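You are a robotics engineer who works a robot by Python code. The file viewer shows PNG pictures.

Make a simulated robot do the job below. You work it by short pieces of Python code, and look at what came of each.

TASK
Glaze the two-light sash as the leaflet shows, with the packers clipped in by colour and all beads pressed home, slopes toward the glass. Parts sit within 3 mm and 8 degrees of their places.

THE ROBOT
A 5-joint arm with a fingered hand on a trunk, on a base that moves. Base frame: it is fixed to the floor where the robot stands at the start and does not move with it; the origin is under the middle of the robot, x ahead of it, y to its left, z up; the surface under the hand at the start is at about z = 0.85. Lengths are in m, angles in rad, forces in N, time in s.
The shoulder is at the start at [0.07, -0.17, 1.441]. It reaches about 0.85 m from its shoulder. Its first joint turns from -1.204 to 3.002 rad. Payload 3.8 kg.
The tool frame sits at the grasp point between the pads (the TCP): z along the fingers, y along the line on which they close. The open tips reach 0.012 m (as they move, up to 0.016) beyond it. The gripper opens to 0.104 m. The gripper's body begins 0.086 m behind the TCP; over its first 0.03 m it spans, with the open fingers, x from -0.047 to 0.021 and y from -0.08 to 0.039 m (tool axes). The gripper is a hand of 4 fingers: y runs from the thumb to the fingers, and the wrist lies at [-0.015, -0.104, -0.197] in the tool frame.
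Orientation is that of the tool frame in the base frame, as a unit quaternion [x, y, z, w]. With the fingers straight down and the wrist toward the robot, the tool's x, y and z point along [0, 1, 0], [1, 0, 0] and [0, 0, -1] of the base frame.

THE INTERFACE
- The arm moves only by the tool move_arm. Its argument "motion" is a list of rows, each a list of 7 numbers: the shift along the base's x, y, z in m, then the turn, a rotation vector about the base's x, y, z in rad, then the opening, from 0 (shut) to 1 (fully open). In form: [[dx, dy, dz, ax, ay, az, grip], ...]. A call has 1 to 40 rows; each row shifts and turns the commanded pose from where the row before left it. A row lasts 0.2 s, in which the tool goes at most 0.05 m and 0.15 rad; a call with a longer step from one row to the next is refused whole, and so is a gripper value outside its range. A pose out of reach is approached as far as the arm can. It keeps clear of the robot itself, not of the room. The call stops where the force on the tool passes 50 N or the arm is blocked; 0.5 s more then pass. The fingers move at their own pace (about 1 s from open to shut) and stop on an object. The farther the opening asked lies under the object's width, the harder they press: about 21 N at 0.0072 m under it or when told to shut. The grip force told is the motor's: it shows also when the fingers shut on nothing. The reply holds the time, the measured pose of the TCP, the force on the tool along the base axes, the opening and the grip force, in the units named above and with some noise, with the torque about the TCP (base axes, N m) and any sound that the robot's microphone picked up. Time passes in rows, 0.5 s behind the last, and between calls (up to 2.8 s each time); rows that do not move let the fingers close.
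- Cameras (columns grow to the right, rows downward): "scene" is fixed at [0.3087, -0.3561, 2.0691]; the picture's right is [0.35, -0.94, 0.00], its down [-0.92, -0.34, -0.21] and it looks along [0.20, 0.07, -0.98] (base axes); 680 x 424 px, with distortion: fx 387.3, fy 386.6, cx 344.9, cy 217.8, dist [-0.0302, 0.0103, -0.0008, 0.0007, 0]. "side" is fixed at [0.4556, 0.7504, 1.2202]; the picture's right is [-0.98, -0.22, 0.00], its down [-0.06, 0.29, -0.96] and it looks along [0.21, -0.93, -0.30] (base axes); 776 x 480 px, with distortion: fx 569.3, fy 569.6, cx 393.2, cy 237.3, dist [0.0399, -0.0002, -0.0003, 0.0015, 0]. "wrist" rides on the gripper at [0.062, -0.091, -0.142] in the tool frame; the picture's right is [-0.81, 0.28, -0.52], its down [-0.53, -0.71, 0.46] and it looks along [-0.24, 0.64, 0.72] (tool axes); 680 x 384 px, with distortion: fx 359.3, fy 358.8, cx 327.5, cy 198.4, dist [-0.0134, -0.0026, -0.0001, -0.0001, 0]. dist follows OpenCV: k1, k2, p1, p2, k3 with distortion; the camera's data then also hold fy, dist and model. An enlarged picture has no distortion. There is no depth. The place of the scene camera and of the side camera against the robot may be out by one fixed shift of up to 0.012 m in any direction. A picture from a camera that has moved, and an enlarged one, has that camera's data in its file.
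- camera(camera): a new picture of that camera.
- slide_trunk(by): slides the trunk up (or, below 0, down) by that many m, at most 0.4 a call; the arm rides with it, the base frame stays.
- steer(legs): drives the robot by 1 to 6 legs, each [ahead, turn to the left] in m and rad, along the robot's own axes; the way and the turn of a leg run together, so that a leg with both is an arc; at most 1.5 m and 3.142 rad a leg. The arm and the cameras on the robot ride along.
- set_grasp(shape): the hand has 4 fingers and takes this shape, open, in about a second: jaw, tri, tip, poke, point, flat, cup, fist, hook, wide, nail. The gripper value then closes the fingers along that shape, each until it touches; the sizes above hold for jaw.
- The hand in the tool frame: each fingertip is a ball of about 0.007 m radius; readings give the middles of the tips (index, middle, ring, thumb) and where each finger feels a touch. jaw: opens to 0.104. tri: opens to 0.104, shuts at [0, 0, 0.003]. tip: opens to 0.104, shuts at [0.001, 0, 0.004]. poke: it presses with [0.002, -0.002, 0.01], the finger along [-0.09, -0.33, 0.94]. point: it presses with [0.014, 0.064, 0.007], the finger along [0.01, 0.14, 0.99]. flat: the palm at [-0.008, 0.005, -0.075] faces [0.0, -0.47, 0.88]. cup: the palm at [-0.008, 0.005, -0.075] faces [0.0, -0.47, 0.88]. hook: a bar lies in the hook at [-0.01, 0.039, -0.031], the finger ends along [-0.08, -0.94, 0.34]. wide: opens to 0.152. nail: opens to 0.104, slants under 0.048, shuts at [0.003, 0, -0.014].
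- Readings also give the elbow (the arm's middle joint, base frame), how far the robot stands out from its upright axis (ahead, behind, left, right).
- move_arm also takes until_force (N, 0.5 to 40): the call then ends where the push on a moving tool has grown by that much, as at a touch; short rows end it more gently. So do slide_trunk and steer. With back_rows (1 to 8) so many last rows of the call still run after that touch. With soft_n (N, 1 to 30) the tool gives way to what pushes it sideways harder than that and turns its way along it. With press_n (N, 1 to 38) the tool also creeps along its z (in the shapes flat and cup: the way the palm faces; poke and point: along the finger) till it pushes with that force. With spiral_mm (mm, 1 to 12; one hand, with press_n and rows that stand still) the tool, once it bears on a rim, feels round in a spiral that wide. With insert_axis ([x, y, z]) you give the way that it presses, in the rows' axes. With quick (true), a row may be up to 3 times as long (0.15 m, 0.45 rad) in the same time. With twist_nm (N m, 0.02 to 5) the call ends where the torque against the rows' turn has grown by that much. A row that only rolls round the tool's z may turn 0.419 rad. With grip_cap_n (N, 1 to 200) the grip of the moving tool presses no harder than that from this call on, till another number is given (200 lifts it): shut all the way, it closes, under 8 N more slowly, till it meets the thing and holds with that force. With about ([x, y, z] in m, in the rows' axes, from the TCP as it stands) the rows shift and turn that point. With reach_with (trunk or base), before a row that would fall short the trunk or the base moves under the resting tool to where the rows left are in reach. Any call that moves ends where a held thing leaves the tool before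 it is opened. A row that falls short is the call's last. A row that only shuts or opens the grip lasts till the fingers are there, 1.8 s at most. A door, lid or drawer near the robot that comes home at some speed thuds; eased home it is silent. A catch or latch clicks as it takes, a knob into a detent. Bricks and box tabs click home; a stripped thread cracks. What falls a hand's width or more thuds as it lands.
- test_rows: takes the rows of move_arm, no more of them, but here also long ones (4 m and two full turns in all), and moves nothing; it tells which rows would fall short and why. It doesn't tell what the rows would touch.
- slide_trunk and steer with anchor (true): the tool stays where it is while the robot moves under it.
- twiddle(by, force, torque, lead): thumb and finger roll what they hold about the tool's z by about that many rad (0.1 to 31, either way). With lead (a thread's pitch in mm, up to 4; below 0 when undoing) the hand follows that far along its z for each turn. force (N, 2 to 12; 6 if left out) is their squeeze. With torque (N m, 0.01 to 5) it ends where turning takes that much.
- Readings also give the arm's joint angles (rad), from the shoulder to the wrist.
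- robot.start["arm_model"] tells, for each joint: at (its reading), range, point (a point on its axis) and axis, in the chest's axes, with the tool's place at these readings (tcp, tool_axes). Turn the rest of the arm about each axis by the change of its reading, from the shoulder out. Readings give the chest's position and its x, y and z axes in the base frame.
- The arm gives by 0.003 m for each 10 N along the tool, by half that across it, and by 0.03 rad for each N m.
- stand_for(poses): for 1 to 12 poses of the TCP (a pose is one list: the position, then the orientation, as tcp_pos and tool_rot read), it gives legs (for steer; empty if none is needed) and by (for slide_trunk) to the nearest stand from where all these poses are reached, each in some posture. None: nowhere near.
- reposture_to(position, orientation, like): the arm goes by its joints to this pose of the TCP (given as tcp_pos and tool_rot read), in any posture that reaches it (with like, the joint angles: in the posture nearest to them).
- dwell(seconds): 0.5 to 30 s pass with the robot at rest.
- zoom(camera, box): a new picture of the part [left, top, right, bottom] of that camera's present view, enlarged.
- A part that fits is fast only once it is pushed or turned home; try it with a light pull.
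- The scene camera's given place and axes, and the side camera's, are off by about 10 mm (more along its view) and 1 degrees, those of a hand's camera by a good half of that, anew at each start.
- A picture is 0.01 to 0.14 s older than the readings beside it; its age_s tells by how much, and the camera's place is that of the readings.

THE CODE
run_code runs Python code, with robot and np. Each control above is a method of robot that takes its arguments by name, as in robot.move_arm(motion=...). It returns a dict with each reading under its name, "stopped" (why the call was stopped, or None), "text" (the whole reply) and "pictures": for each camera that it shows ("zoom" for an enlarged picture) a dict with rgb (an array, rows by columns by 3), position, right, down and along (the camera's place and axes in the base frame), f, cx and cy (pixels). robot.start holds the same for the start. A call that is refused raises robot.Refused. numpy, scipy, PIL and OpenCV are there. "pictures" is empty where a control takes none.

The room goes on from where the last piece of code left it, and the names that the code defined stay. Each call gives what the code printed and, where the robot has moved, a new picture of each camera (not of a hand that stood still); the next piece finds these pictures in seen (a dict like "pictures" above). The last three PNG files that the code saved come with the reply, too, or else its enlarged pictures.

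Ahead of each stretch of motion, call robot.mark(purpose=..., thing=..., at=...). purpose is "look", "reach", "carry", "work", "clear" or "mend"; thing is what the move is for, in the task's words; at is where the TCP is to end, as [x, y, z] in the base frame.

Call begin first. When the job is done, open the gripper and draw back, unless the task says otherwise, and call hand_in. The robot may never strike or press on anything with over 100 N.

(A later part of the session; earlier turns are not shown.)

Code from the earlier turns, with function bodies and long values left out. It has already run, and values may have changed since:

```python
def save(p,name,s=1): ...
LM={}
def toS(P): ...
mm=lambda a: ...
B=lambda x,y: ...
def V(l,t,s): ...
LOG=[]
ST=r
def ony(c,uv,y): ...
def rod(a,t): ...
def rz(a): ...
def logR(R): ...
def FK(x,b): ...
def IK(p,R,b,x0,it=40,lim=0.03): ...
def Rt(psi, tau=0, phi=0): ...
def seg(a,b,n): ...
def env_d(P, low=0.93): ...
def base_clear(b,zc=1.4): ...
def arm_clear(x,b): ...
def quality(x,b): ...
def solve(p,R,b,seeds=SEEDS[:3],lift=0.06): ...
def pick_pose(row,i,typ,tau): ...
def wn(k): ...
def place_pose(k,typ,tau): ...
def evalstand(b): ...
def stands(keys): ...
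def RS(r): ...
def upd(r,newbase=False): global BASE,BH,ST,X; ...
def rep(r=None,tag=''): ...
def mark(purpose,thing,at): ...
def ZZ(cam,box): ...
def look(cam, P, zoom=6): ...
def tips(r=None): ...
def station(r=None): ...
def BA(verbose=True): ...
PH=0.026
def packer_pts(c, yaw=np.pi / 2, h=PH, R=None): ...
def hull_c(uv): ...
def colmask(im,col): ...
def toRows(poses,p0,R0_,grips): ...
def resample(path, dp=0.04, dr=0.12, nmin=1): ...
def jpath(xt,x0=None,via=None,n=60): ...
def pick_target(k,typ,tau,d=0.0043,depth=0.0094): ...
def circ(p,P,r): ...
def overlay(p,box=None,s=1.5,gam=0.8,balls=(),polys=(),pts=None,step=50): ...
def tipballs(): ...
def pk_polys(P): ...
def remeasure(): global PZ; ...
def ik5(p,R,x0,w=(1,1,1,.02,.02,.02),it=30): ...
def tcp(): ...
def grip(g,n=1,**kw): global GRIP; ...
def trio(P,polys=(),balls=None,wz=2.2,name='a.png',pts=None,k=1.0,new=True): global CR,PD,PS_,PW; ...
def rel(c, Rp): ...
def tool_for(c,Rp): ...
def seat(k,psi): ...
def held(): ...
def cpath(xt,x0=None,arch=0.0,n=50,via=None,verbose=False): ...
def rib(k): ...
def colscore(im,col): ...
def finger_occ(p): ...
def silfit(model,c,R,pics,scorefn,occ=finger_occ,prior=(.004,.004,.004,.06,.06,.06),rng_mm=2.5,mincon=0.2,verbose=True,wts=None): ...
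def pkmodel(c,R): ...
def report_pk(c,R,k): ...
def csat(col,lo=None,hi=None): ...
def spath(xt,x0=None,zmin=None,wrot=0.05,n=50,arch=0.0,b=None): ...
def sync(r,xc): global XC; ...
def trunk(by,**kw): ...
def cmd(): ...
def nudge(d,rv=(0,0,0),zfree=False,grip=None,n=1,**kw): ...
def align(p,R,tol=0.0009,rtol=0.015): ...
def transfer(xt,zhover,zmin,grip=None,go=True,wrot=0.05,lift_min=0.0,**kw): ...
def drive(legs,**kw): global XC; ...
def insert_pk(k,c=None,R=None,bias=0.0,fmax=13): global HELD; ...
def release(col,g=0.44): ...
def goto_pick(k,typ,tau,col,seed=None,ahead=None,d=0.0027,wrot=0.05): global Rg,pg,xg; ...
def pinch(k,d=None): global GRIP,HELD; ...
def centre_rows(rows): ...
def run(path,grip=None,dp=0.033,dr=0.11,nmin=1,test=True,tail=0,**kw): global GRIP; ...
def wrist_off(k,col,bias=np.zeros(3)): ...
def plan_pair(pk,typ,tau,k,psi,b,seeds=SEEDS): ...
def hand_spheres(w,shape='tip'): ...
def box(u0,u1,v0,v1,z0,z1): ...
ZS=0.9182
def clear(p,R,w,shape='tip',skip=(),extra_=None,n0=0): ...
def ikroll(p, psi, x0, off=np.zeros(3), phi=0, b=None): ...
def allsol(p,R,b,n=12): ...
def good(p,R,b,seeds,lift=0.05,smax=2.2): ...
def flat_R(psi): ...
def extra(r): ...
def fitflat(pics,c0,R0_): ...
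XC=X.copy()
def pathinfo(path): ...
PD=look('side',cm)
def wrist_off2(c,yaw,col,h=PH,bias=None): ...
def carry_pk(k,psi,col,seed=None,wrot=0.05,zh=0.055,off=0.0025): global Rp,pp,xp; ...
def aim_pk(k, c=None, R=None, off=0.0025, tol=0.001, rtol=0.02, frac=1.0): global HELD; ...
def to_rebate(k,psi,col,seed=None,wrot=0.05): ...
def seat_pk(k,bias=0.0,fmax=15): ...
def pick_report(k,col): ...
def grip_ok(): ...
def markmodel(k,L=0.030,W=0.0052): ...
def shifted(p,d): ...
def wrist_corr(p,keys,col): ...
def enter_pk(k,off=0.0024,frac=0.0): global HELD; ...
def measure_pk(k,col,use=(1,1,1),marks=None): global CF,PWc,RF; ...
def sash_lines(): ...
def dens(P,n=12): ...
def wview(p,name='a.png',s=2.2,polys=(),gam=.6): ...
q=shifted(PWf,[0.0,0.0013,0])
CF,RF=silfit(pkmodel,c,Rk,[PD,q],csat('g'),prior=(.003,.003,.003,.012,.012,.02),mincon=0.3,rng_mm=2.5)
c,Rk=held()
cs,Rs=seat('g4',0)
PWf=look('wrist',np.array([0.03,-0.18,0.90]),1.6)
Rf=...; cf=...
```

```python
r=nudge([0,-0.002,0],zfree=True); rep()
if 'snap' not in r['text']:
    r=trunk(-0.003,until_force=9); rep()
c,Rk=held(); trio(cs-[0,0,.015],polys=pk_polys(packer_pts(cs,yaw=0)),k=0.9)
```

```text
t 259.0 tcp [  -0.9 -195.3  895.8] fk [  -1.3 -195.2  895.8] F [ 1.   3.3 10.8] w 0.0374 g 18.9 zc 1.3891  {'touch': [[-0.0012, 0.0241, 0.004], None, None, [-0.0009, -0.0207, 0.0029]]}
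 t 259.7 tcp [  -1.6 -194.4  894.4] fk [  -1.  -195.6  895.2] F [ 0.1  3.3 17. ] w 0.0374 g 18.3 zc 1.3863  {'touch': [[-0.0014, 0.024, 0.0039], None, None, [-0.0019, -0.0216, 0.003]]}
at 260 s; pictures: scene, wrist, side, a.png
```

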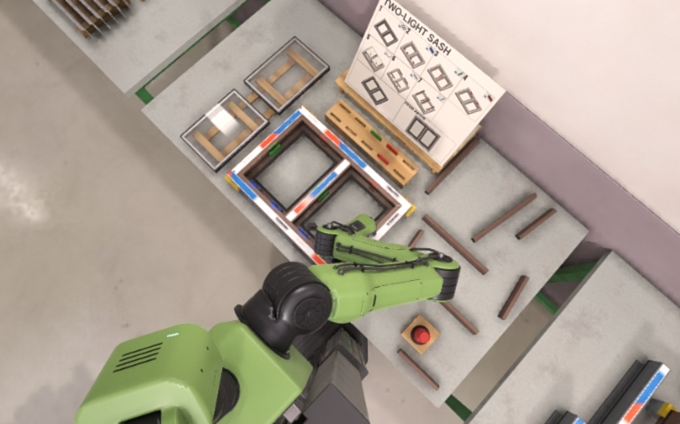

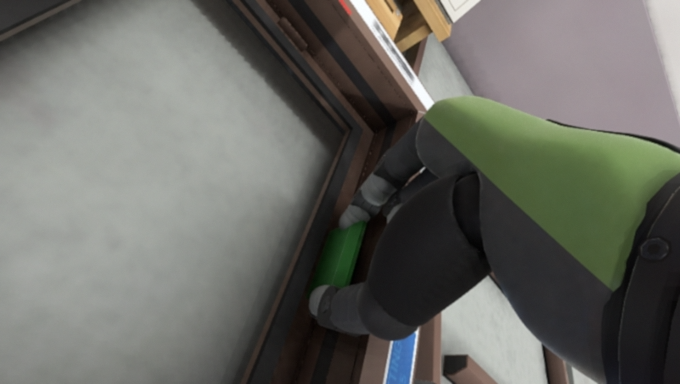

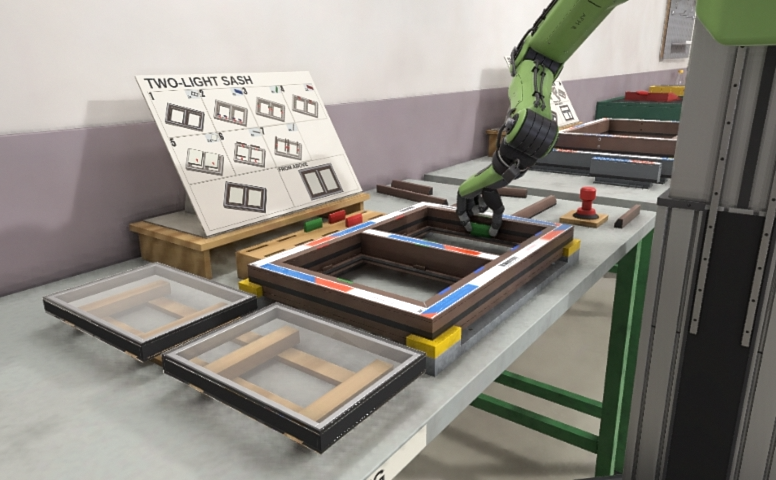

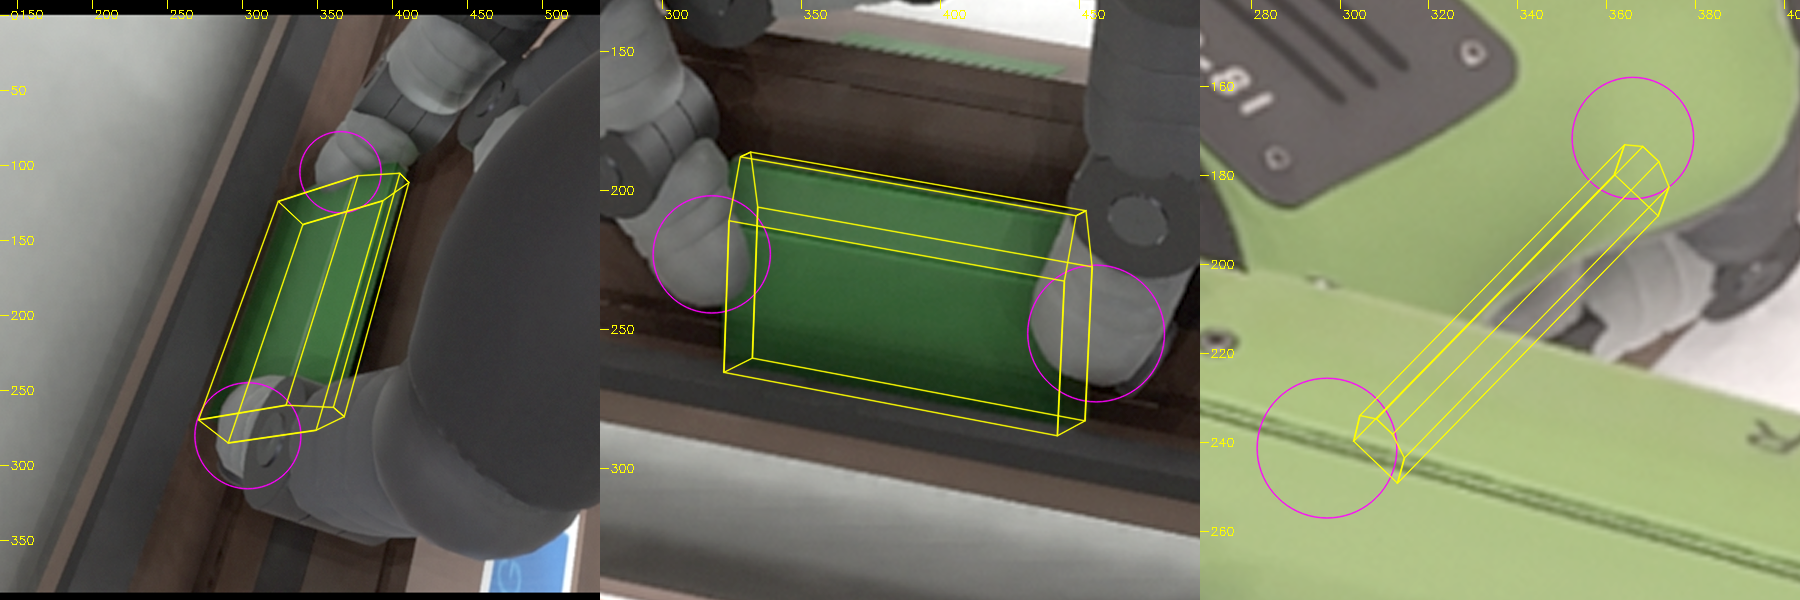

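```python
print(ST['torque'],[l.get('heard') for l in LOG[-8:]])
r=nudge([0,-0.003,0],zfree=True); rep()
c,Rk=held(); trio(cs-[0,0,.015],polys=pk_polys(packer_pts(cs,yaw=0)),k=0.9)
```

```text
[-0.06, 0.0, 0.01] [None, None, None, None, None, None, None, None]
 t 260.4 tcp [  -1.8 -195.   894.6] fk [  -0.9 -196.9  895.1] F [ 3.   8.2 16.6] w 0.0374 g 17.9 zc 1.3863  {'touch': [[-0.0022, 0.0241, 0.0044], None, None, [-0.0013, -0.0205, 0.0034]]}
at 260 s; pictures: scene, wrist, side, a.png
```

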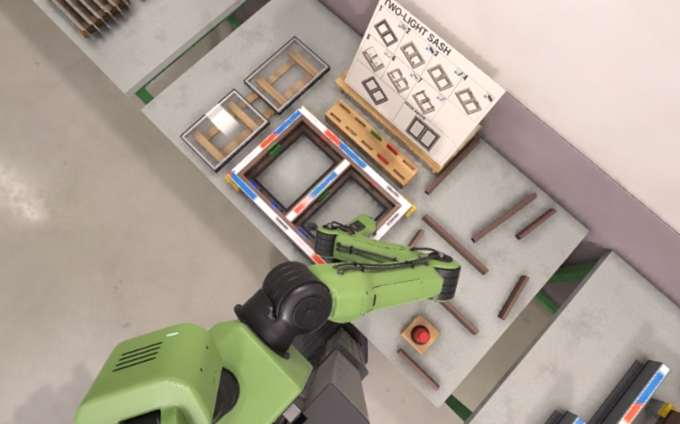

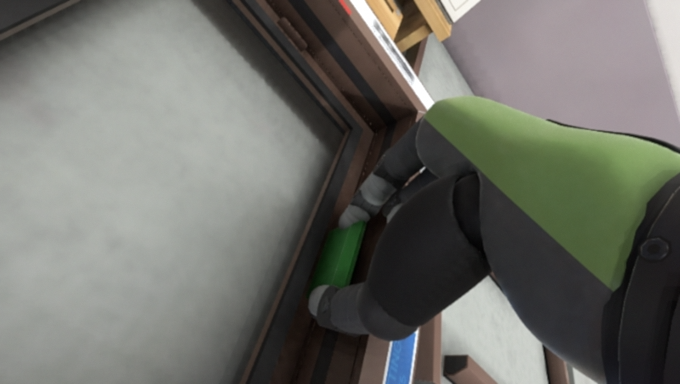

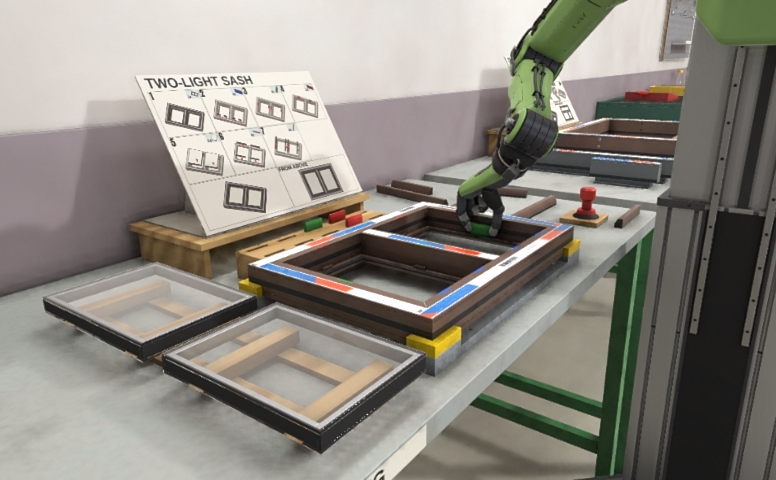

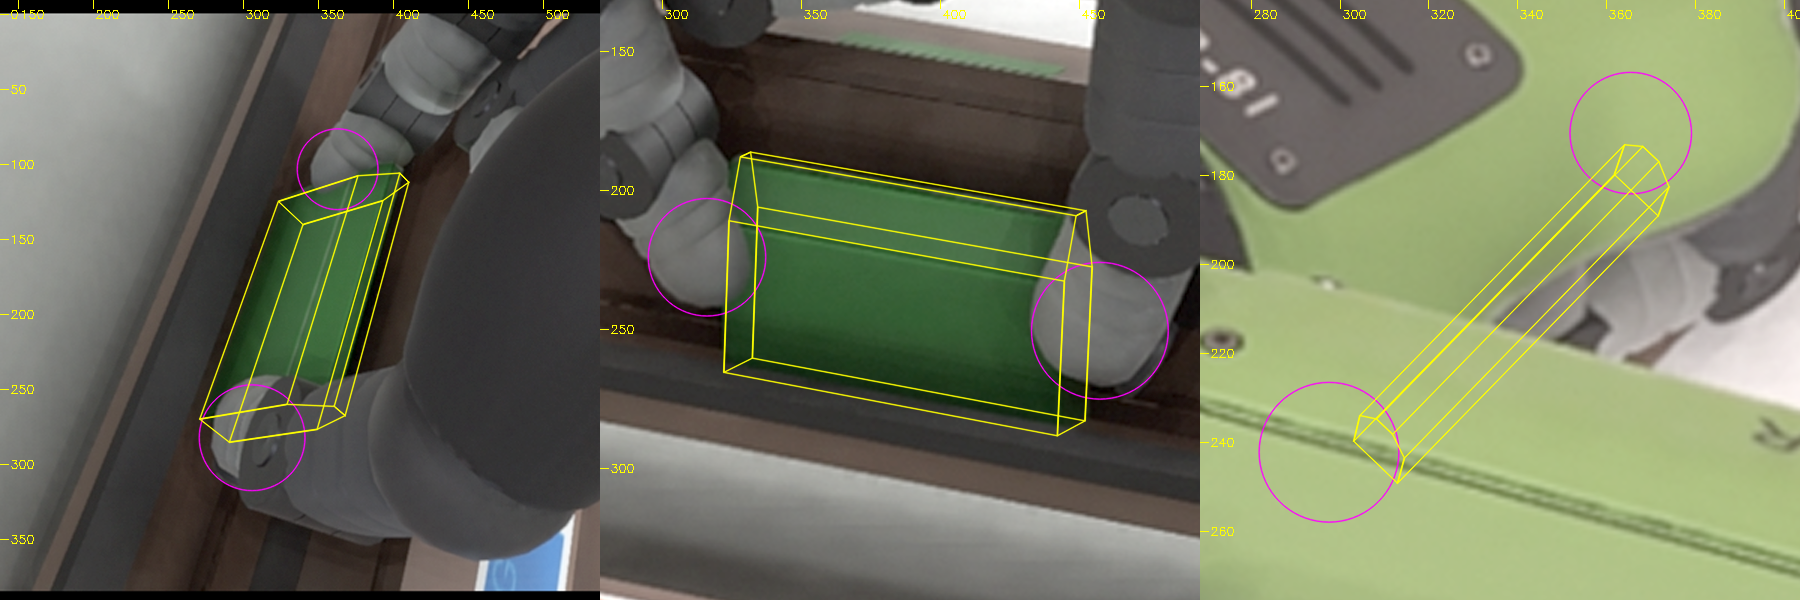

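```python
mark('mend','green packer',tcp()+[0,0,0.002])
xt=IK(tcp()+[0.0008,0.0005,0.002],RS(ST),BASE,XC)[0]; print(xt-XC, mm(cmd()[0]))
r=nudge([0.0,0.0048,0],zfree=True,grip=0.46); rep()
r=trunk(0.8975-cmd()[0][2]); rep()
c,Rk=held(); trio(cs-[0,0,.015],polys=pk_polys(packer_pts(cs,yaw=0)),k=0.9)
```

```text
[ 0.0133  0.002   0.0079 -0.0153 -0.0072  0.0028] [  -0.4 -201.1  890.9]
   >> heard: snap
 t 261.1 tcp [  -0.4 -196.2  891.9] fk [  -1.3 -195.4  891.5] F [-0.5  1.1  2.9] w 0.0444 g 0.1 zc 1.3871  {'touch': [[-0.0052, 0.0308, 0.0108], [-0.0152, 0.0246, -0.0239], None, [-0.0021, -0.0251, 0.0035]], 'heard': 'snap'}
 t 261.7 tcp [   0.  -195.5  896.6] fk [  -0.4 -195.6  897.2] F [0.3 0.7 0. ] w 0.047 g 0.0 zc 1.3918  {'touch': [[-0.0064, 0.0329, 0.0106], None, None, None]}
at 262 s; pictures: scene, wrist, side, a.png
```

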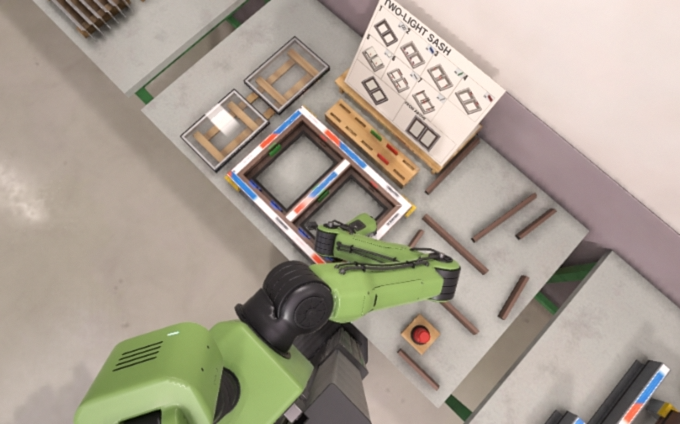

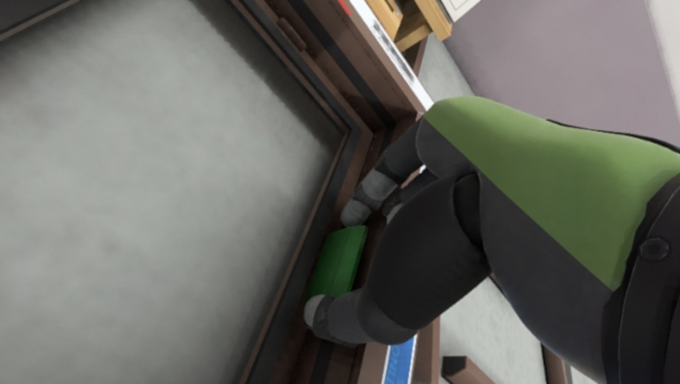

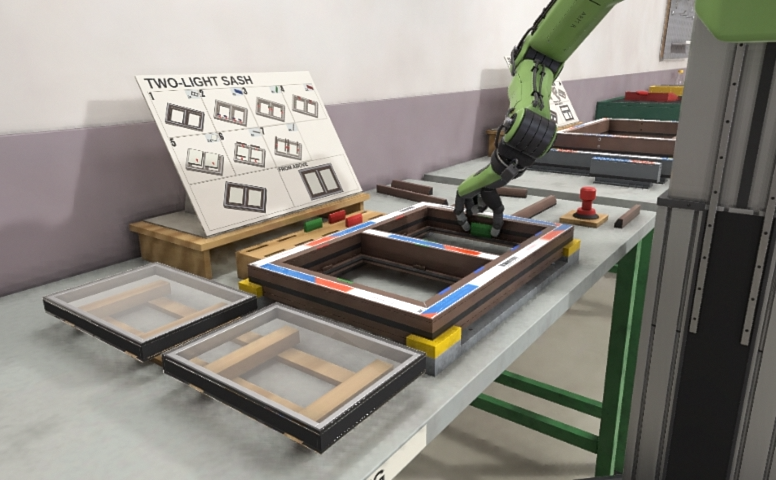

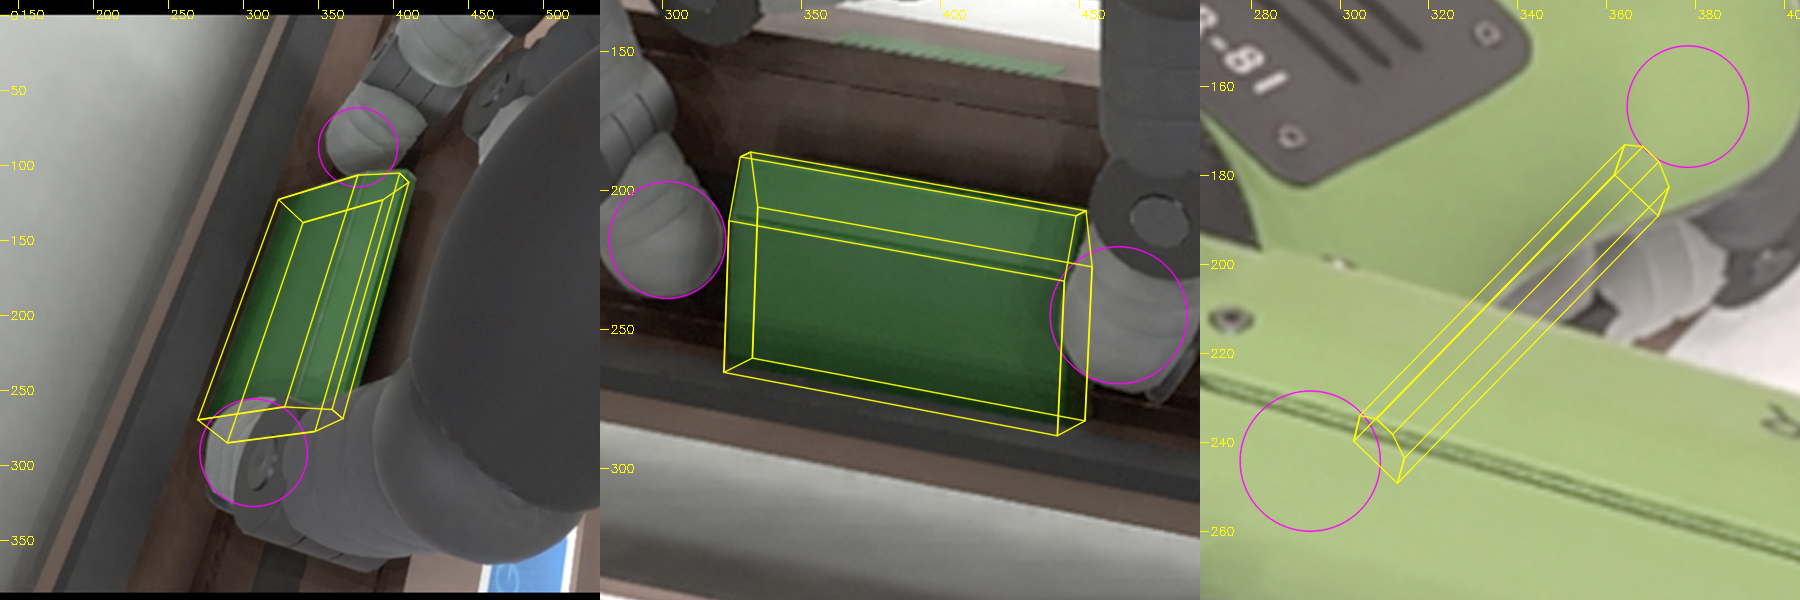

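```python
for vb in(BASE[1],-0.35,-0.39):
    b=np.array([BASE[0],vb,np.pi/2])
    for a in(('F2','P',10,'g2',180),('F2','M',16,'g2',0),('N3','M',16,'r1',90),('F3','M',16,'r1',90),('N3','M',16,'r2',90),('F3','M',16,'r2',90)): plan_pair(*a,b)
    print(base_clear(b,1.2))
```

```text
F2 P g2 180 -0.3 ([-0.92, 1.55, 0.85, 0.86, 1.65, 1.29], 1.5, 0.018) None
F2 M g2 0 -0.3 ([-0.87, 1.39, 1.24, 0.1, 1.22, 1.38], 1.0, 0.046) None
N3 M r1 90 -0.3 None ([-0.95, 1.77, 1.73, -0.39, 1.61, 1.31], 0.6, 0.049)
F3 M r1 90 -0.3 ([-0.81, 1.19, 1.13, 0.2, 1.01, 1.43], 1.0, 0.046) ([-0.95, 1.77, 1.73, -0.39, 1.61, 1.31], 0.6, 0.049)
N3 M r2 90 -0.3 None None
F3 M r2 90 -0.3 ([-0.81, 1.19, 1.13, 0.2, 1.01, 1.43], 1.0, 0.046) None
0.04910598566980104
F2 P g2 180 -0.35 ([-0.9, 1.66, 0.84, 0.87, 1.77, 1.25], 1.8, 0.018) None
F2 M g2 0 -0.35 ([-0.9, 1.56, 1.27, 0.08, 1.39, 1.34], 1.0, 0.046) None
N3 M r1 90 -0.35 ([-0.83, 1.26, 1.36, -0.02, 1.08, 1.42], 1.0, 0.049) ([-1.0, 1.98, 1.65, -0.32, 1.82, 1.28], 0.5, 0.049)
F3 M r1 90 -0.35 ([-0.85, 1.33, 1.22, 0.12, 1.15, 1.39], 1.0, 0.046) ([-1.0, 1.98, 1.65, -0.32, 1.82, 1.28], 0.5, 0.049)
N3 M r2 90 -0.35 ([-0.83, 1.26, 1.36, -0.02, 1.08, 1.42], 1.0, 0.049) None
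F3 M r2 90 -0.35 ([-0.85, 1.33, 1.22, 0.12, 1.15, 1.39], 1.0, 0.046) None
0.04910598566980104
F2 P g2 180 -0.39 ([-0.89, 1.76, 0.8, 0.91, 1.87, 1.2], 2.3, 0.018) ([-1.06, 2.27, 1.3, 1.17, 0.93, 1.21], 1.7, 0.02)
F2 M g2 0 -0.39 ([-0.93, 1.69, 1.26, 0.09, 1.52, 1.31], 1.0, 0.02) None
N3 M r1 90 -0.39 ([-0.87, 1.41, 1.41, -0.07, 1.23, 1.38], 0.9, 0.02) ([-1.04, 2.12, 1.56, -0.25, 1.97, 1.26], 0.5, 0.02)
F3 M r1 90 -0.39 ([-0.88, 1.46, 1.26, 0.09, 1.28, 1.36], 1.0, 0.02) ([-1.04, 2.12, 1.56, -0.25, 1.97, 1.26], 0.5, 0.02)
N3 M r2 90 -0.39 ([-0.87, 1.41, 1.41, -0.07, 1.23, 1.38], 0.9, 0.02) ([-0.79, 1.1, 1.62, -0.3, 0.92, 1.43], 1.3, 0.02)
F3 M r2 90 -0.39 ([-0.88, 1.46, 1.26, 0.09, 1.28, 1.36], 1.0, 0.02) ([-0.79, 1.1, 1.62, -0.3, 0.92, 1.43], 1.3, 0.02)
0.019520680641458066
at 262 s; pictures: none, as the robot has not moved
```

```python
mark('clear','green packer',tcp()+[0,0,0.05])
goto_pick('F2','P',10,'g',np.array([-0.89,1.76,0.8,0.91,1.87,1.2]),ahead=-0.386-BASE[1],d=0.0018)
a,b,o=pick_report('F2','g')
```

```text
[-0.8924  1.7486  0.8138  0.8982  1.8566  1.209 ] 3.2160234497131075e-08 0.019053031557101932
base [-0.4048 -0.3895] 90.04
 t 264.4 tcp [  -0.4 -285.2  945.3] fk [  -0.3 -285.7  944.9] F [ 1.4 -0.4 -0.2] w 0.0482 g 0.0 zc 1.4401  
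lift 0.0 {'zmin': 0.945, 'zmax': 1.147, 'end': [262.0, 0.4, 1147.0], 'clear': 0.102, 'tilt': 16.0, 'jump': 0.079}
   band -1.0..1.5 mm
 t 268.4 tcp [ 265.3    1.4 1148.3] fk [ 264.     0.3 1148.6] F [-0.5 -0.3  0.1] w 0.0558 g 0.1 zc 1.4402  
aligned t 269.0 tcp [ 261.9    1.9 1145.3] fk [ 262.3    0.5 1145.4] F [-0.7  1.2 -0.7] w 0.0558 g 0.1 zc 1.4404  
 t 272.1 tcp [261.7   2.5 912.4] fk [262.3   0.2 912.5] F [-0.4 -0.6  0.7] w 0.0558 g 0.1 zc 1.2082  
[[  1.2  38.5  -9.1]
 [  1.8 -35.5  -7.1]]
tips minus packer top (wrist camera) [ 2.2  2.9 -8.6] in tool [ 4.  -2.9 -4.1]
cmd [ 1.9  0.3 -9.2] read [ 1.8  0.9 -8.8] [[  1.2  38.5  -9.1]
 [  1.8 -35.5  -7.1]]
at 272 s; pictures: scene, wrist, side, a.png
```

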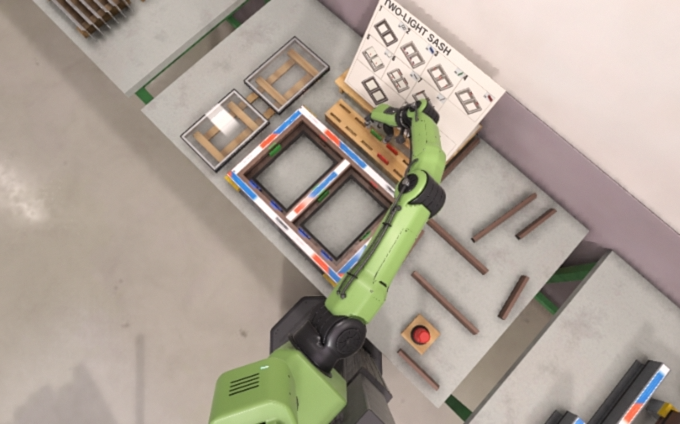

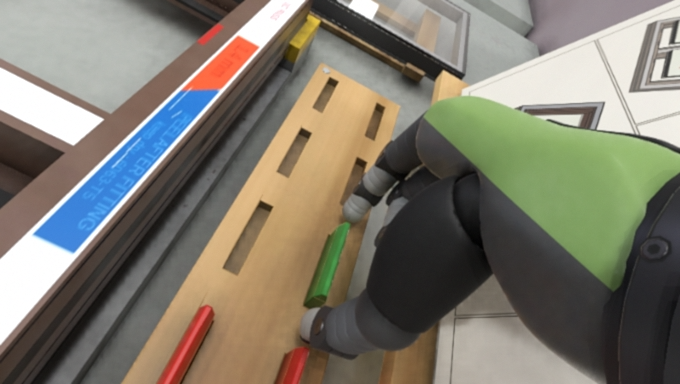

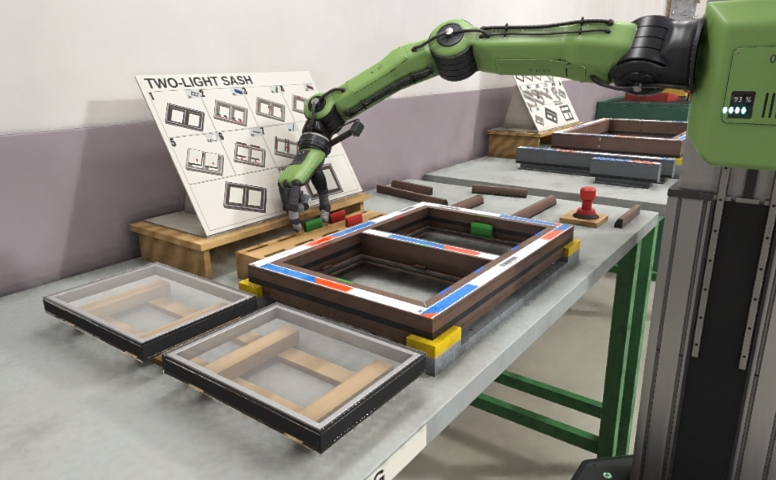

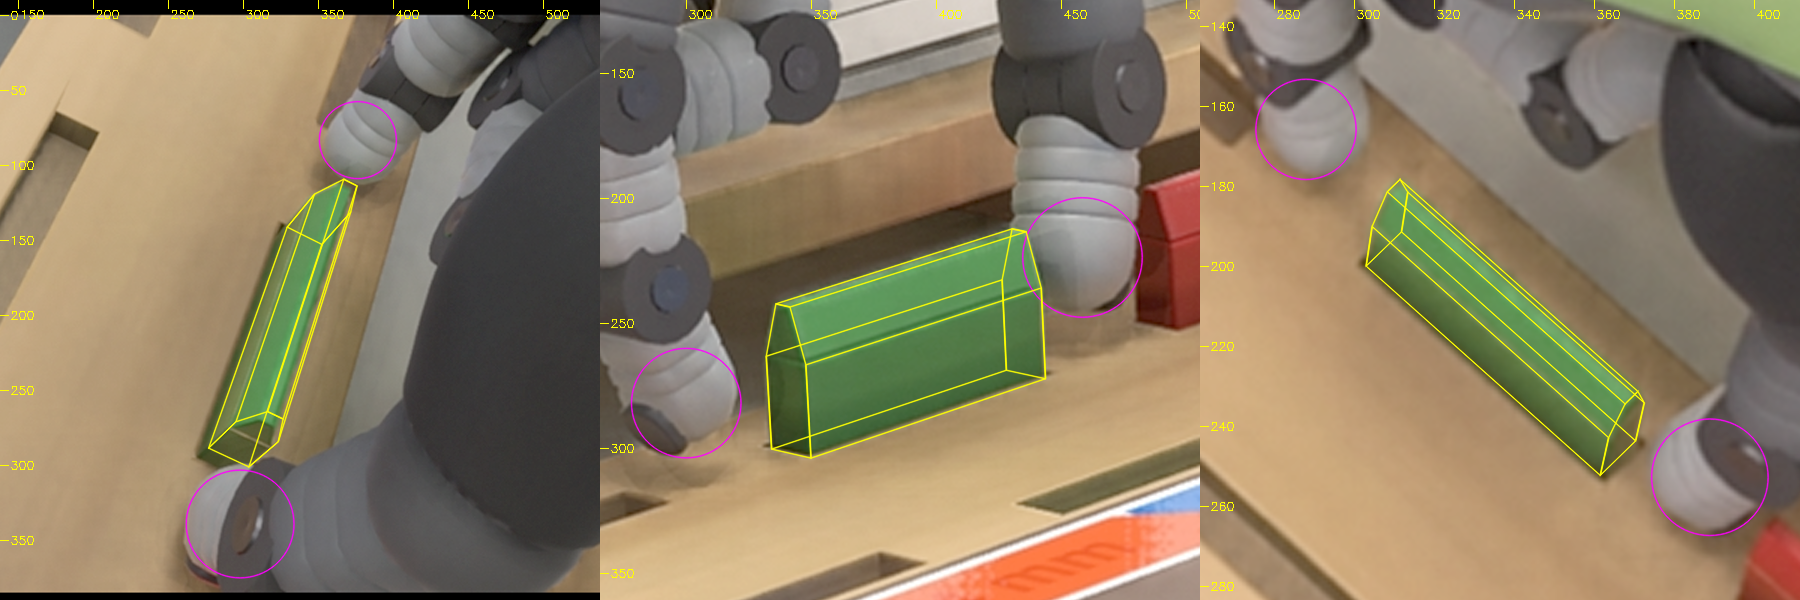

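```python
pinch('F2')
def to_rebate(k,psi,col,seed=None,wrot=0.05,marks=None):
    carry_pk(k,psi,col,seed,wrot=wrot,off=0.003)
    h=held()[0][2]-PH-ZS-0.010
    if h>0.008: trunk(-h); rep()
    measure_pk(k,col,marks=marks)
if grip_ok():
    to_rebate('g2',180,'g',np.array([-1.06,2.27,1.3,1.17,0.94,1.21]),marks=['g2','g3'])
else:
    c,Rk=held(); trio(c-[0,0,.005],polys=pk_polys(packer_pts(c,R=Rk,h=0.0197)))
```

```text
t 273.2 tcp [262.    1.6 912.2] fk [262.7   0.7 912.3] F [ 1.  -1.5  0.7] w 0.0366 g 19.1 zc 1.2082  {'touch': [[0.003, 0.0211, 0.0038], None, None, [-0.0007, -0.0234, 0.0029]]}
held [ 3.9 -0.6 -4.7]
grip ok True
[-1.0611  2.268   1.307   1.1649  0.9328  1.2101] 2.013581587229192e-10
lift 0.0577 {'zmin': 0.954, 'zmax': 0.97, 'end': [-1.2, 26.0, 953.9], 'clear': 0.048, 'tilt': 10.1, 'jump': 0.022}
   band -4.5..5.0 mm
 t 278.0 tcp [ -1.8  28.7 953. ] fk [ -1.8  27.  953.8] F [-0.1  0.6 -0.6] w 0.0362 g 14.6 zc 1.2645  {'touch': [[0.0003, 0.0225, 0.0044], None, None, [-0.0005, -0.0227, 0.0031]]}
g2: bottom off-wall 4.8 along 0.6 above floor 54.5 | yaw 0.0 lean(top from wall) 0.1 pitch 0.0 | tips from wall [13.  12.9]
fit d [-1.2 -2.5  0. ] rot deg [0. 0. 0.] [('wrist', 39, 0.11)]
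fit d [-1.  -2.2  0. ] rot deg [-0.  0.  0.] [('wrist', 39, 0.11)]
camera shift [ 1.1  2.4 -0. ]
fit d [0.1 0.3 0.3] rot deg [-0.3 -0.3  0.3] [('side', 41, 0.11), ('scene', 33, 0.28), ('wrist', 32, 0.14)]
g2: bottom off-wall 4.9 along 0.4 above floor 54.7 | yaw -0.3 lean(top from wall) 0.4 pitch 0.3 | tips from wall [13.  12.9]
at 278 s; pictures: scene, wrist, side, a.png
```

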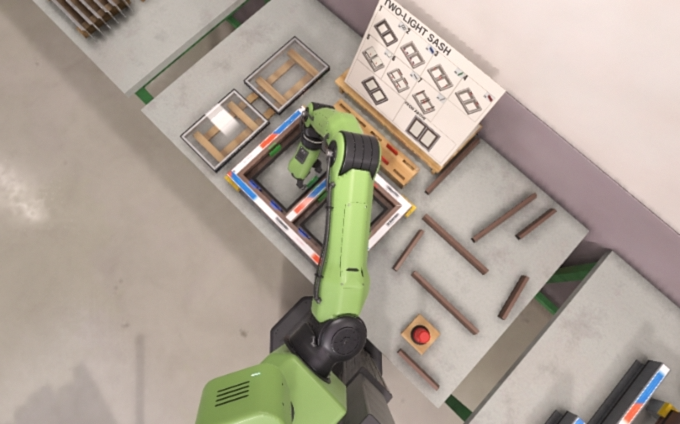

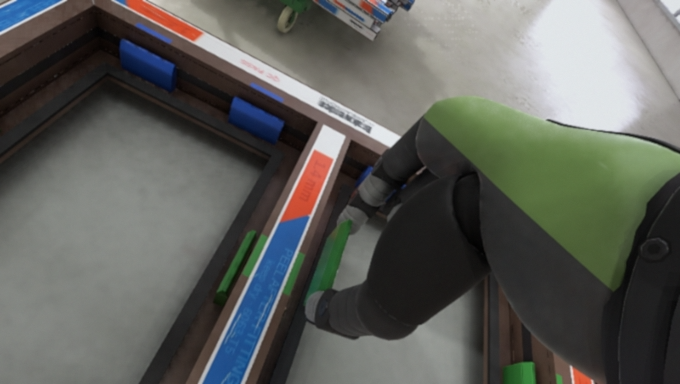

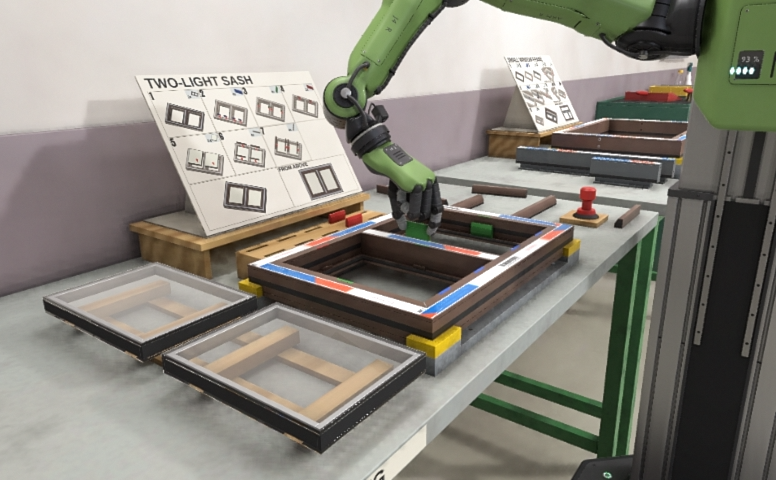

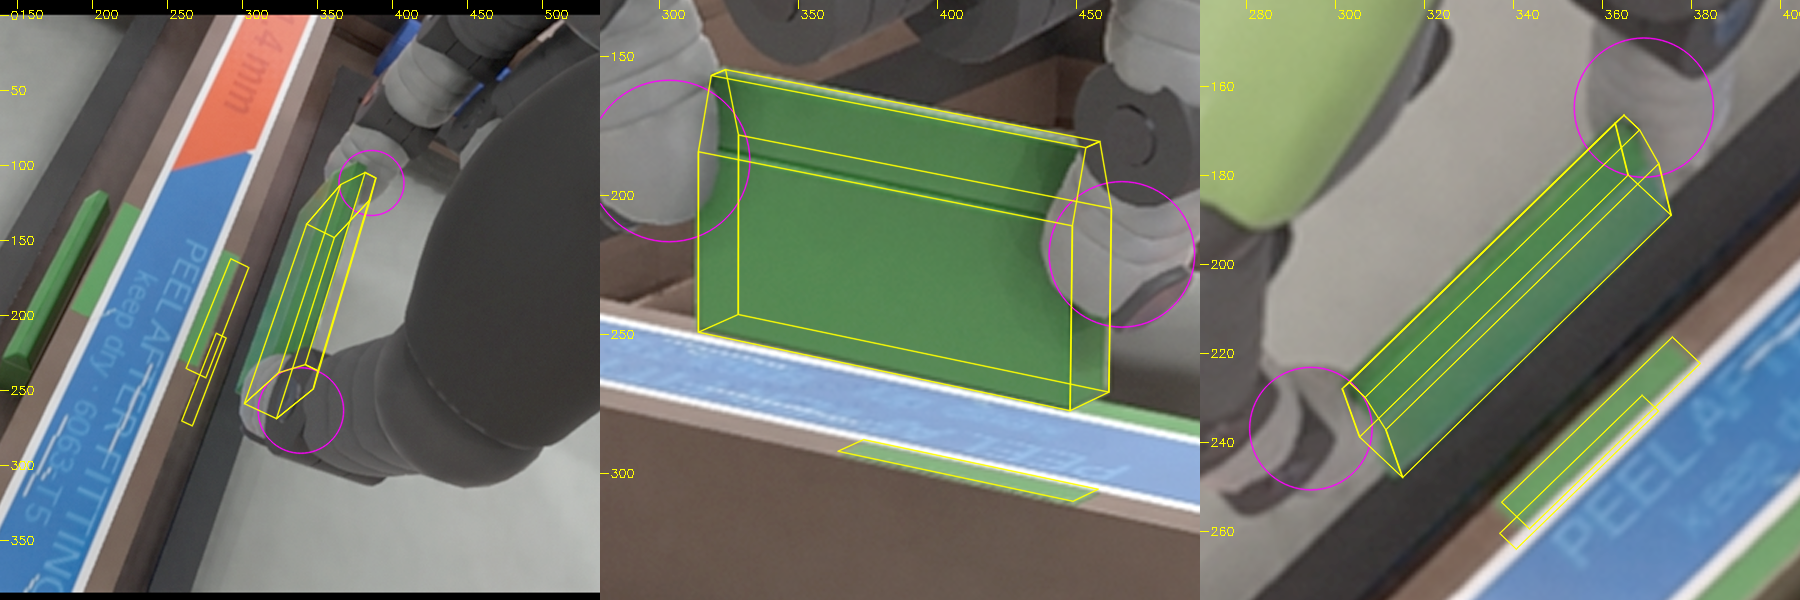

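```python
if enter_pk('g2'): ok=seat_pk('g2',bias=0.0); print(ok)
cs=seat('g2',0)[0]; trio(cs-[0,0,.015],polys=pk_polys(packer_pts(cs,yaw=0)),k=0.9)
```

```text
t 281.5 tcp [ -2.2  27.2 911.7] fk [ -2.4  26.6 911.6] F [-0.7  0.3 -0.2] w 0.036 g 14.1 zc 1.2232  {'touch': [[-0.0004, 0.0219, 0.0036], None, None, [0.0012, -0.0216, 0.0027]]}
g2: bottom off-wall 3.9 along 0.8 above floor 13.0 | yaw -0.1 lean(top from wall) 0.5 pitch 0.5 | tips from wall [11.6 10. ]
 t 282.1 tcp [ -0.6  24.  904.9] fk [ -0.9  23.1 905.2] F [-0.1  1.3  0.9] w 0.0363 g 15.2 zc 1.2228  {'touch': [[-0.0011, 0.0219, 0.0034], None, None, [0.0014, -0.0216, 0.0033]]}
g2: bottom off-wall 0.6 along -0.7 above floor 6.4 | yaw -0.1 lean(top from wall) 0.4 pitch 0.4 | tips from wall [9.5 6.8]
   >> heard: snap
 t 283.7 tcp [ -2.5  22.3 898.3] fk [ -1.2  24.8 897.6] F [ 2.4 -2.7 11.6] w 0.0376 g 18.8 zc 1.2113  {'touch': [[-0.0004, 0.021, 0.003], None, None, [0.0015, -0.0221, 0.0031]], 'heard': 'snap'}
g2: bottom off-wall 0.6 along 0.4 above floor -0.7 | yaw -0.1 lean(top from wall) 0.3 pitch 0.4 | tips from wall [6.3 5.3]
True
at 284 s; pictures: scene, wrist, side, a.png
```

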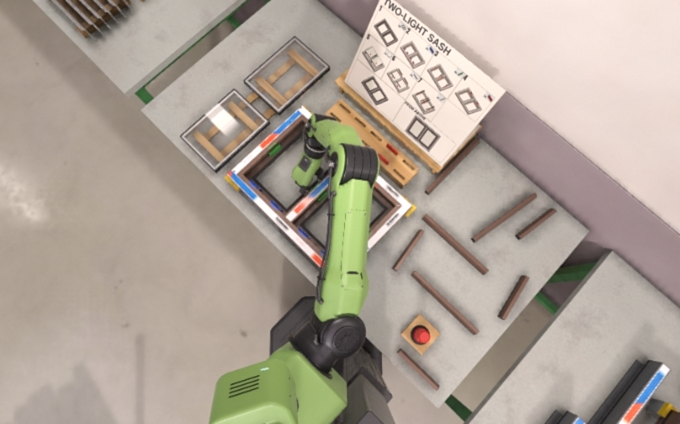

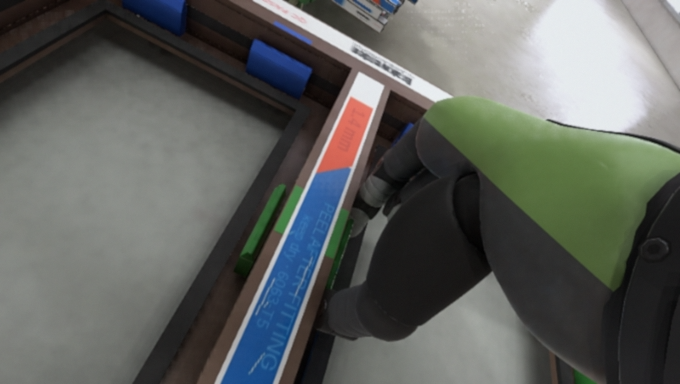

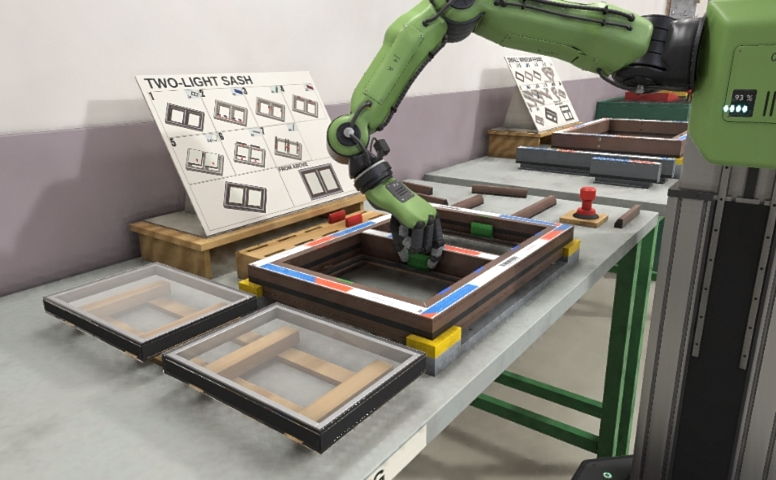

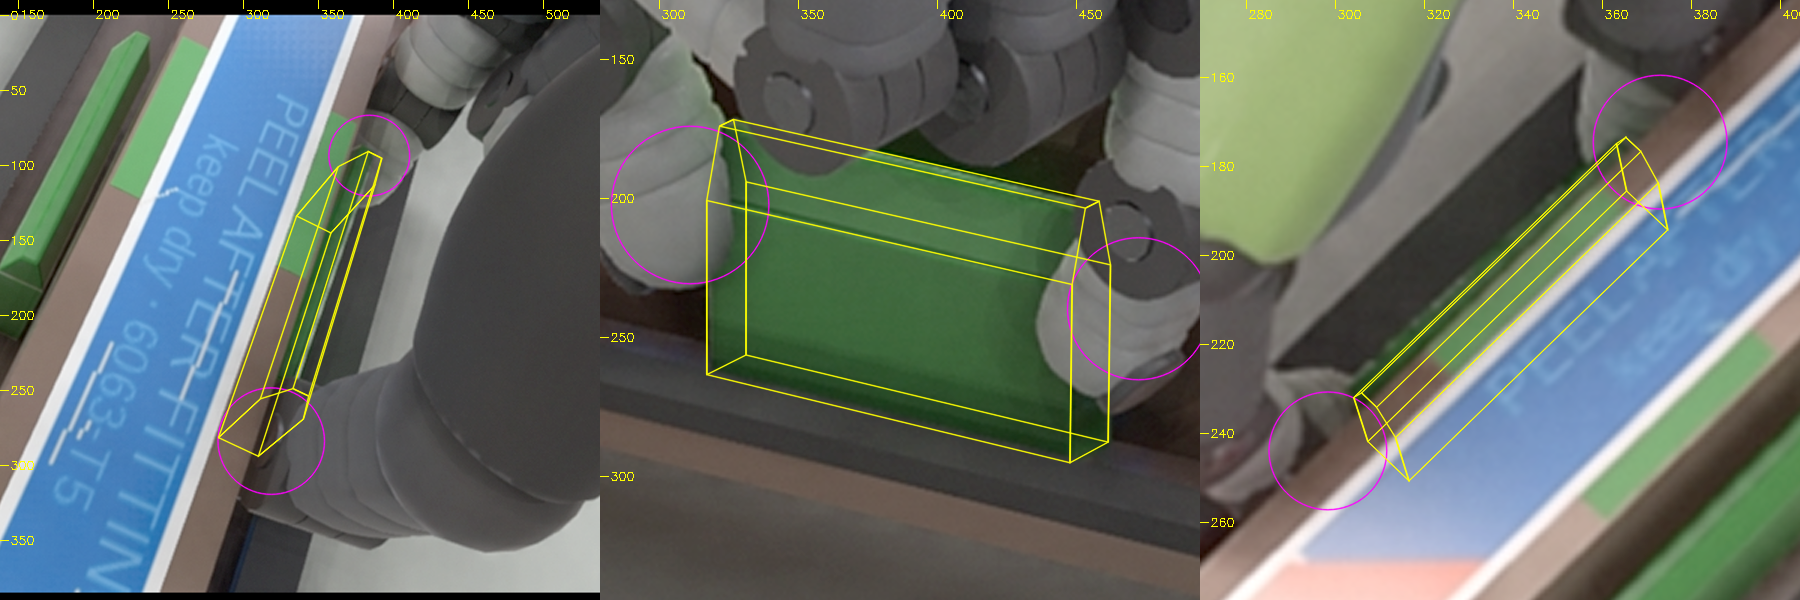

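```python
release('g'); rep()
goto_pick('N3','M',16,'r',np.array([-0.87,1.41,1.41,-0.07,1.23,1.38]),d=0.0021)
a,b,o=pick_report('N3','r')
```

```text
t 285.6 tcp [ -1.5  24.6 897.5] fk [ -2.2  24.1 897.4] F [0.1 0.8 0. ] w 0.046 g 0.0 zc 1.2106  
[-0.8665  1.3974  1.4097 -0.0647  1.223   1.3837] 2.8020436153617505e-09 0.08566837550527065
lift 0.2085 {'zmin': 0.947, 'zmax': 1.101, 'end': [212.1, -70.0, 946.8], 'clear': 0.106, 'tilt': 16.0, 'jump': 0.027}
   band -4.0..0.0 mm
 t 292.7 tcp [212.1 -69.7 945.4] fk [212.  -69.6 945.9] F [-0.5  0.4  0.4] w 0.0557 g 0.0 zc 1.4179  
 t 293.8 tcp [212.9 -70.8 912.6] fk [212.  -70.  912.7] F [-0.3 -0.7 -0.5] w 0.0557 g 0.0 zc 1.3854  
[[ -1.6  35.1  -8. ]
 [ -1.  -38.1  -7.7]]
tips minus packer top (wrist camera) [-1.9 -1.3 -8.6] in tool [-3.8  1.3 -3.8]
cmd [-2.2  0.1 -9.2] read [-1.8 -0.4 -8.7] [[ -1.6  35.1  -8. ]
 [ -1.  -38.1  -7.7]]
at 294 s; pictures: scene, wrist, side, a.png
```

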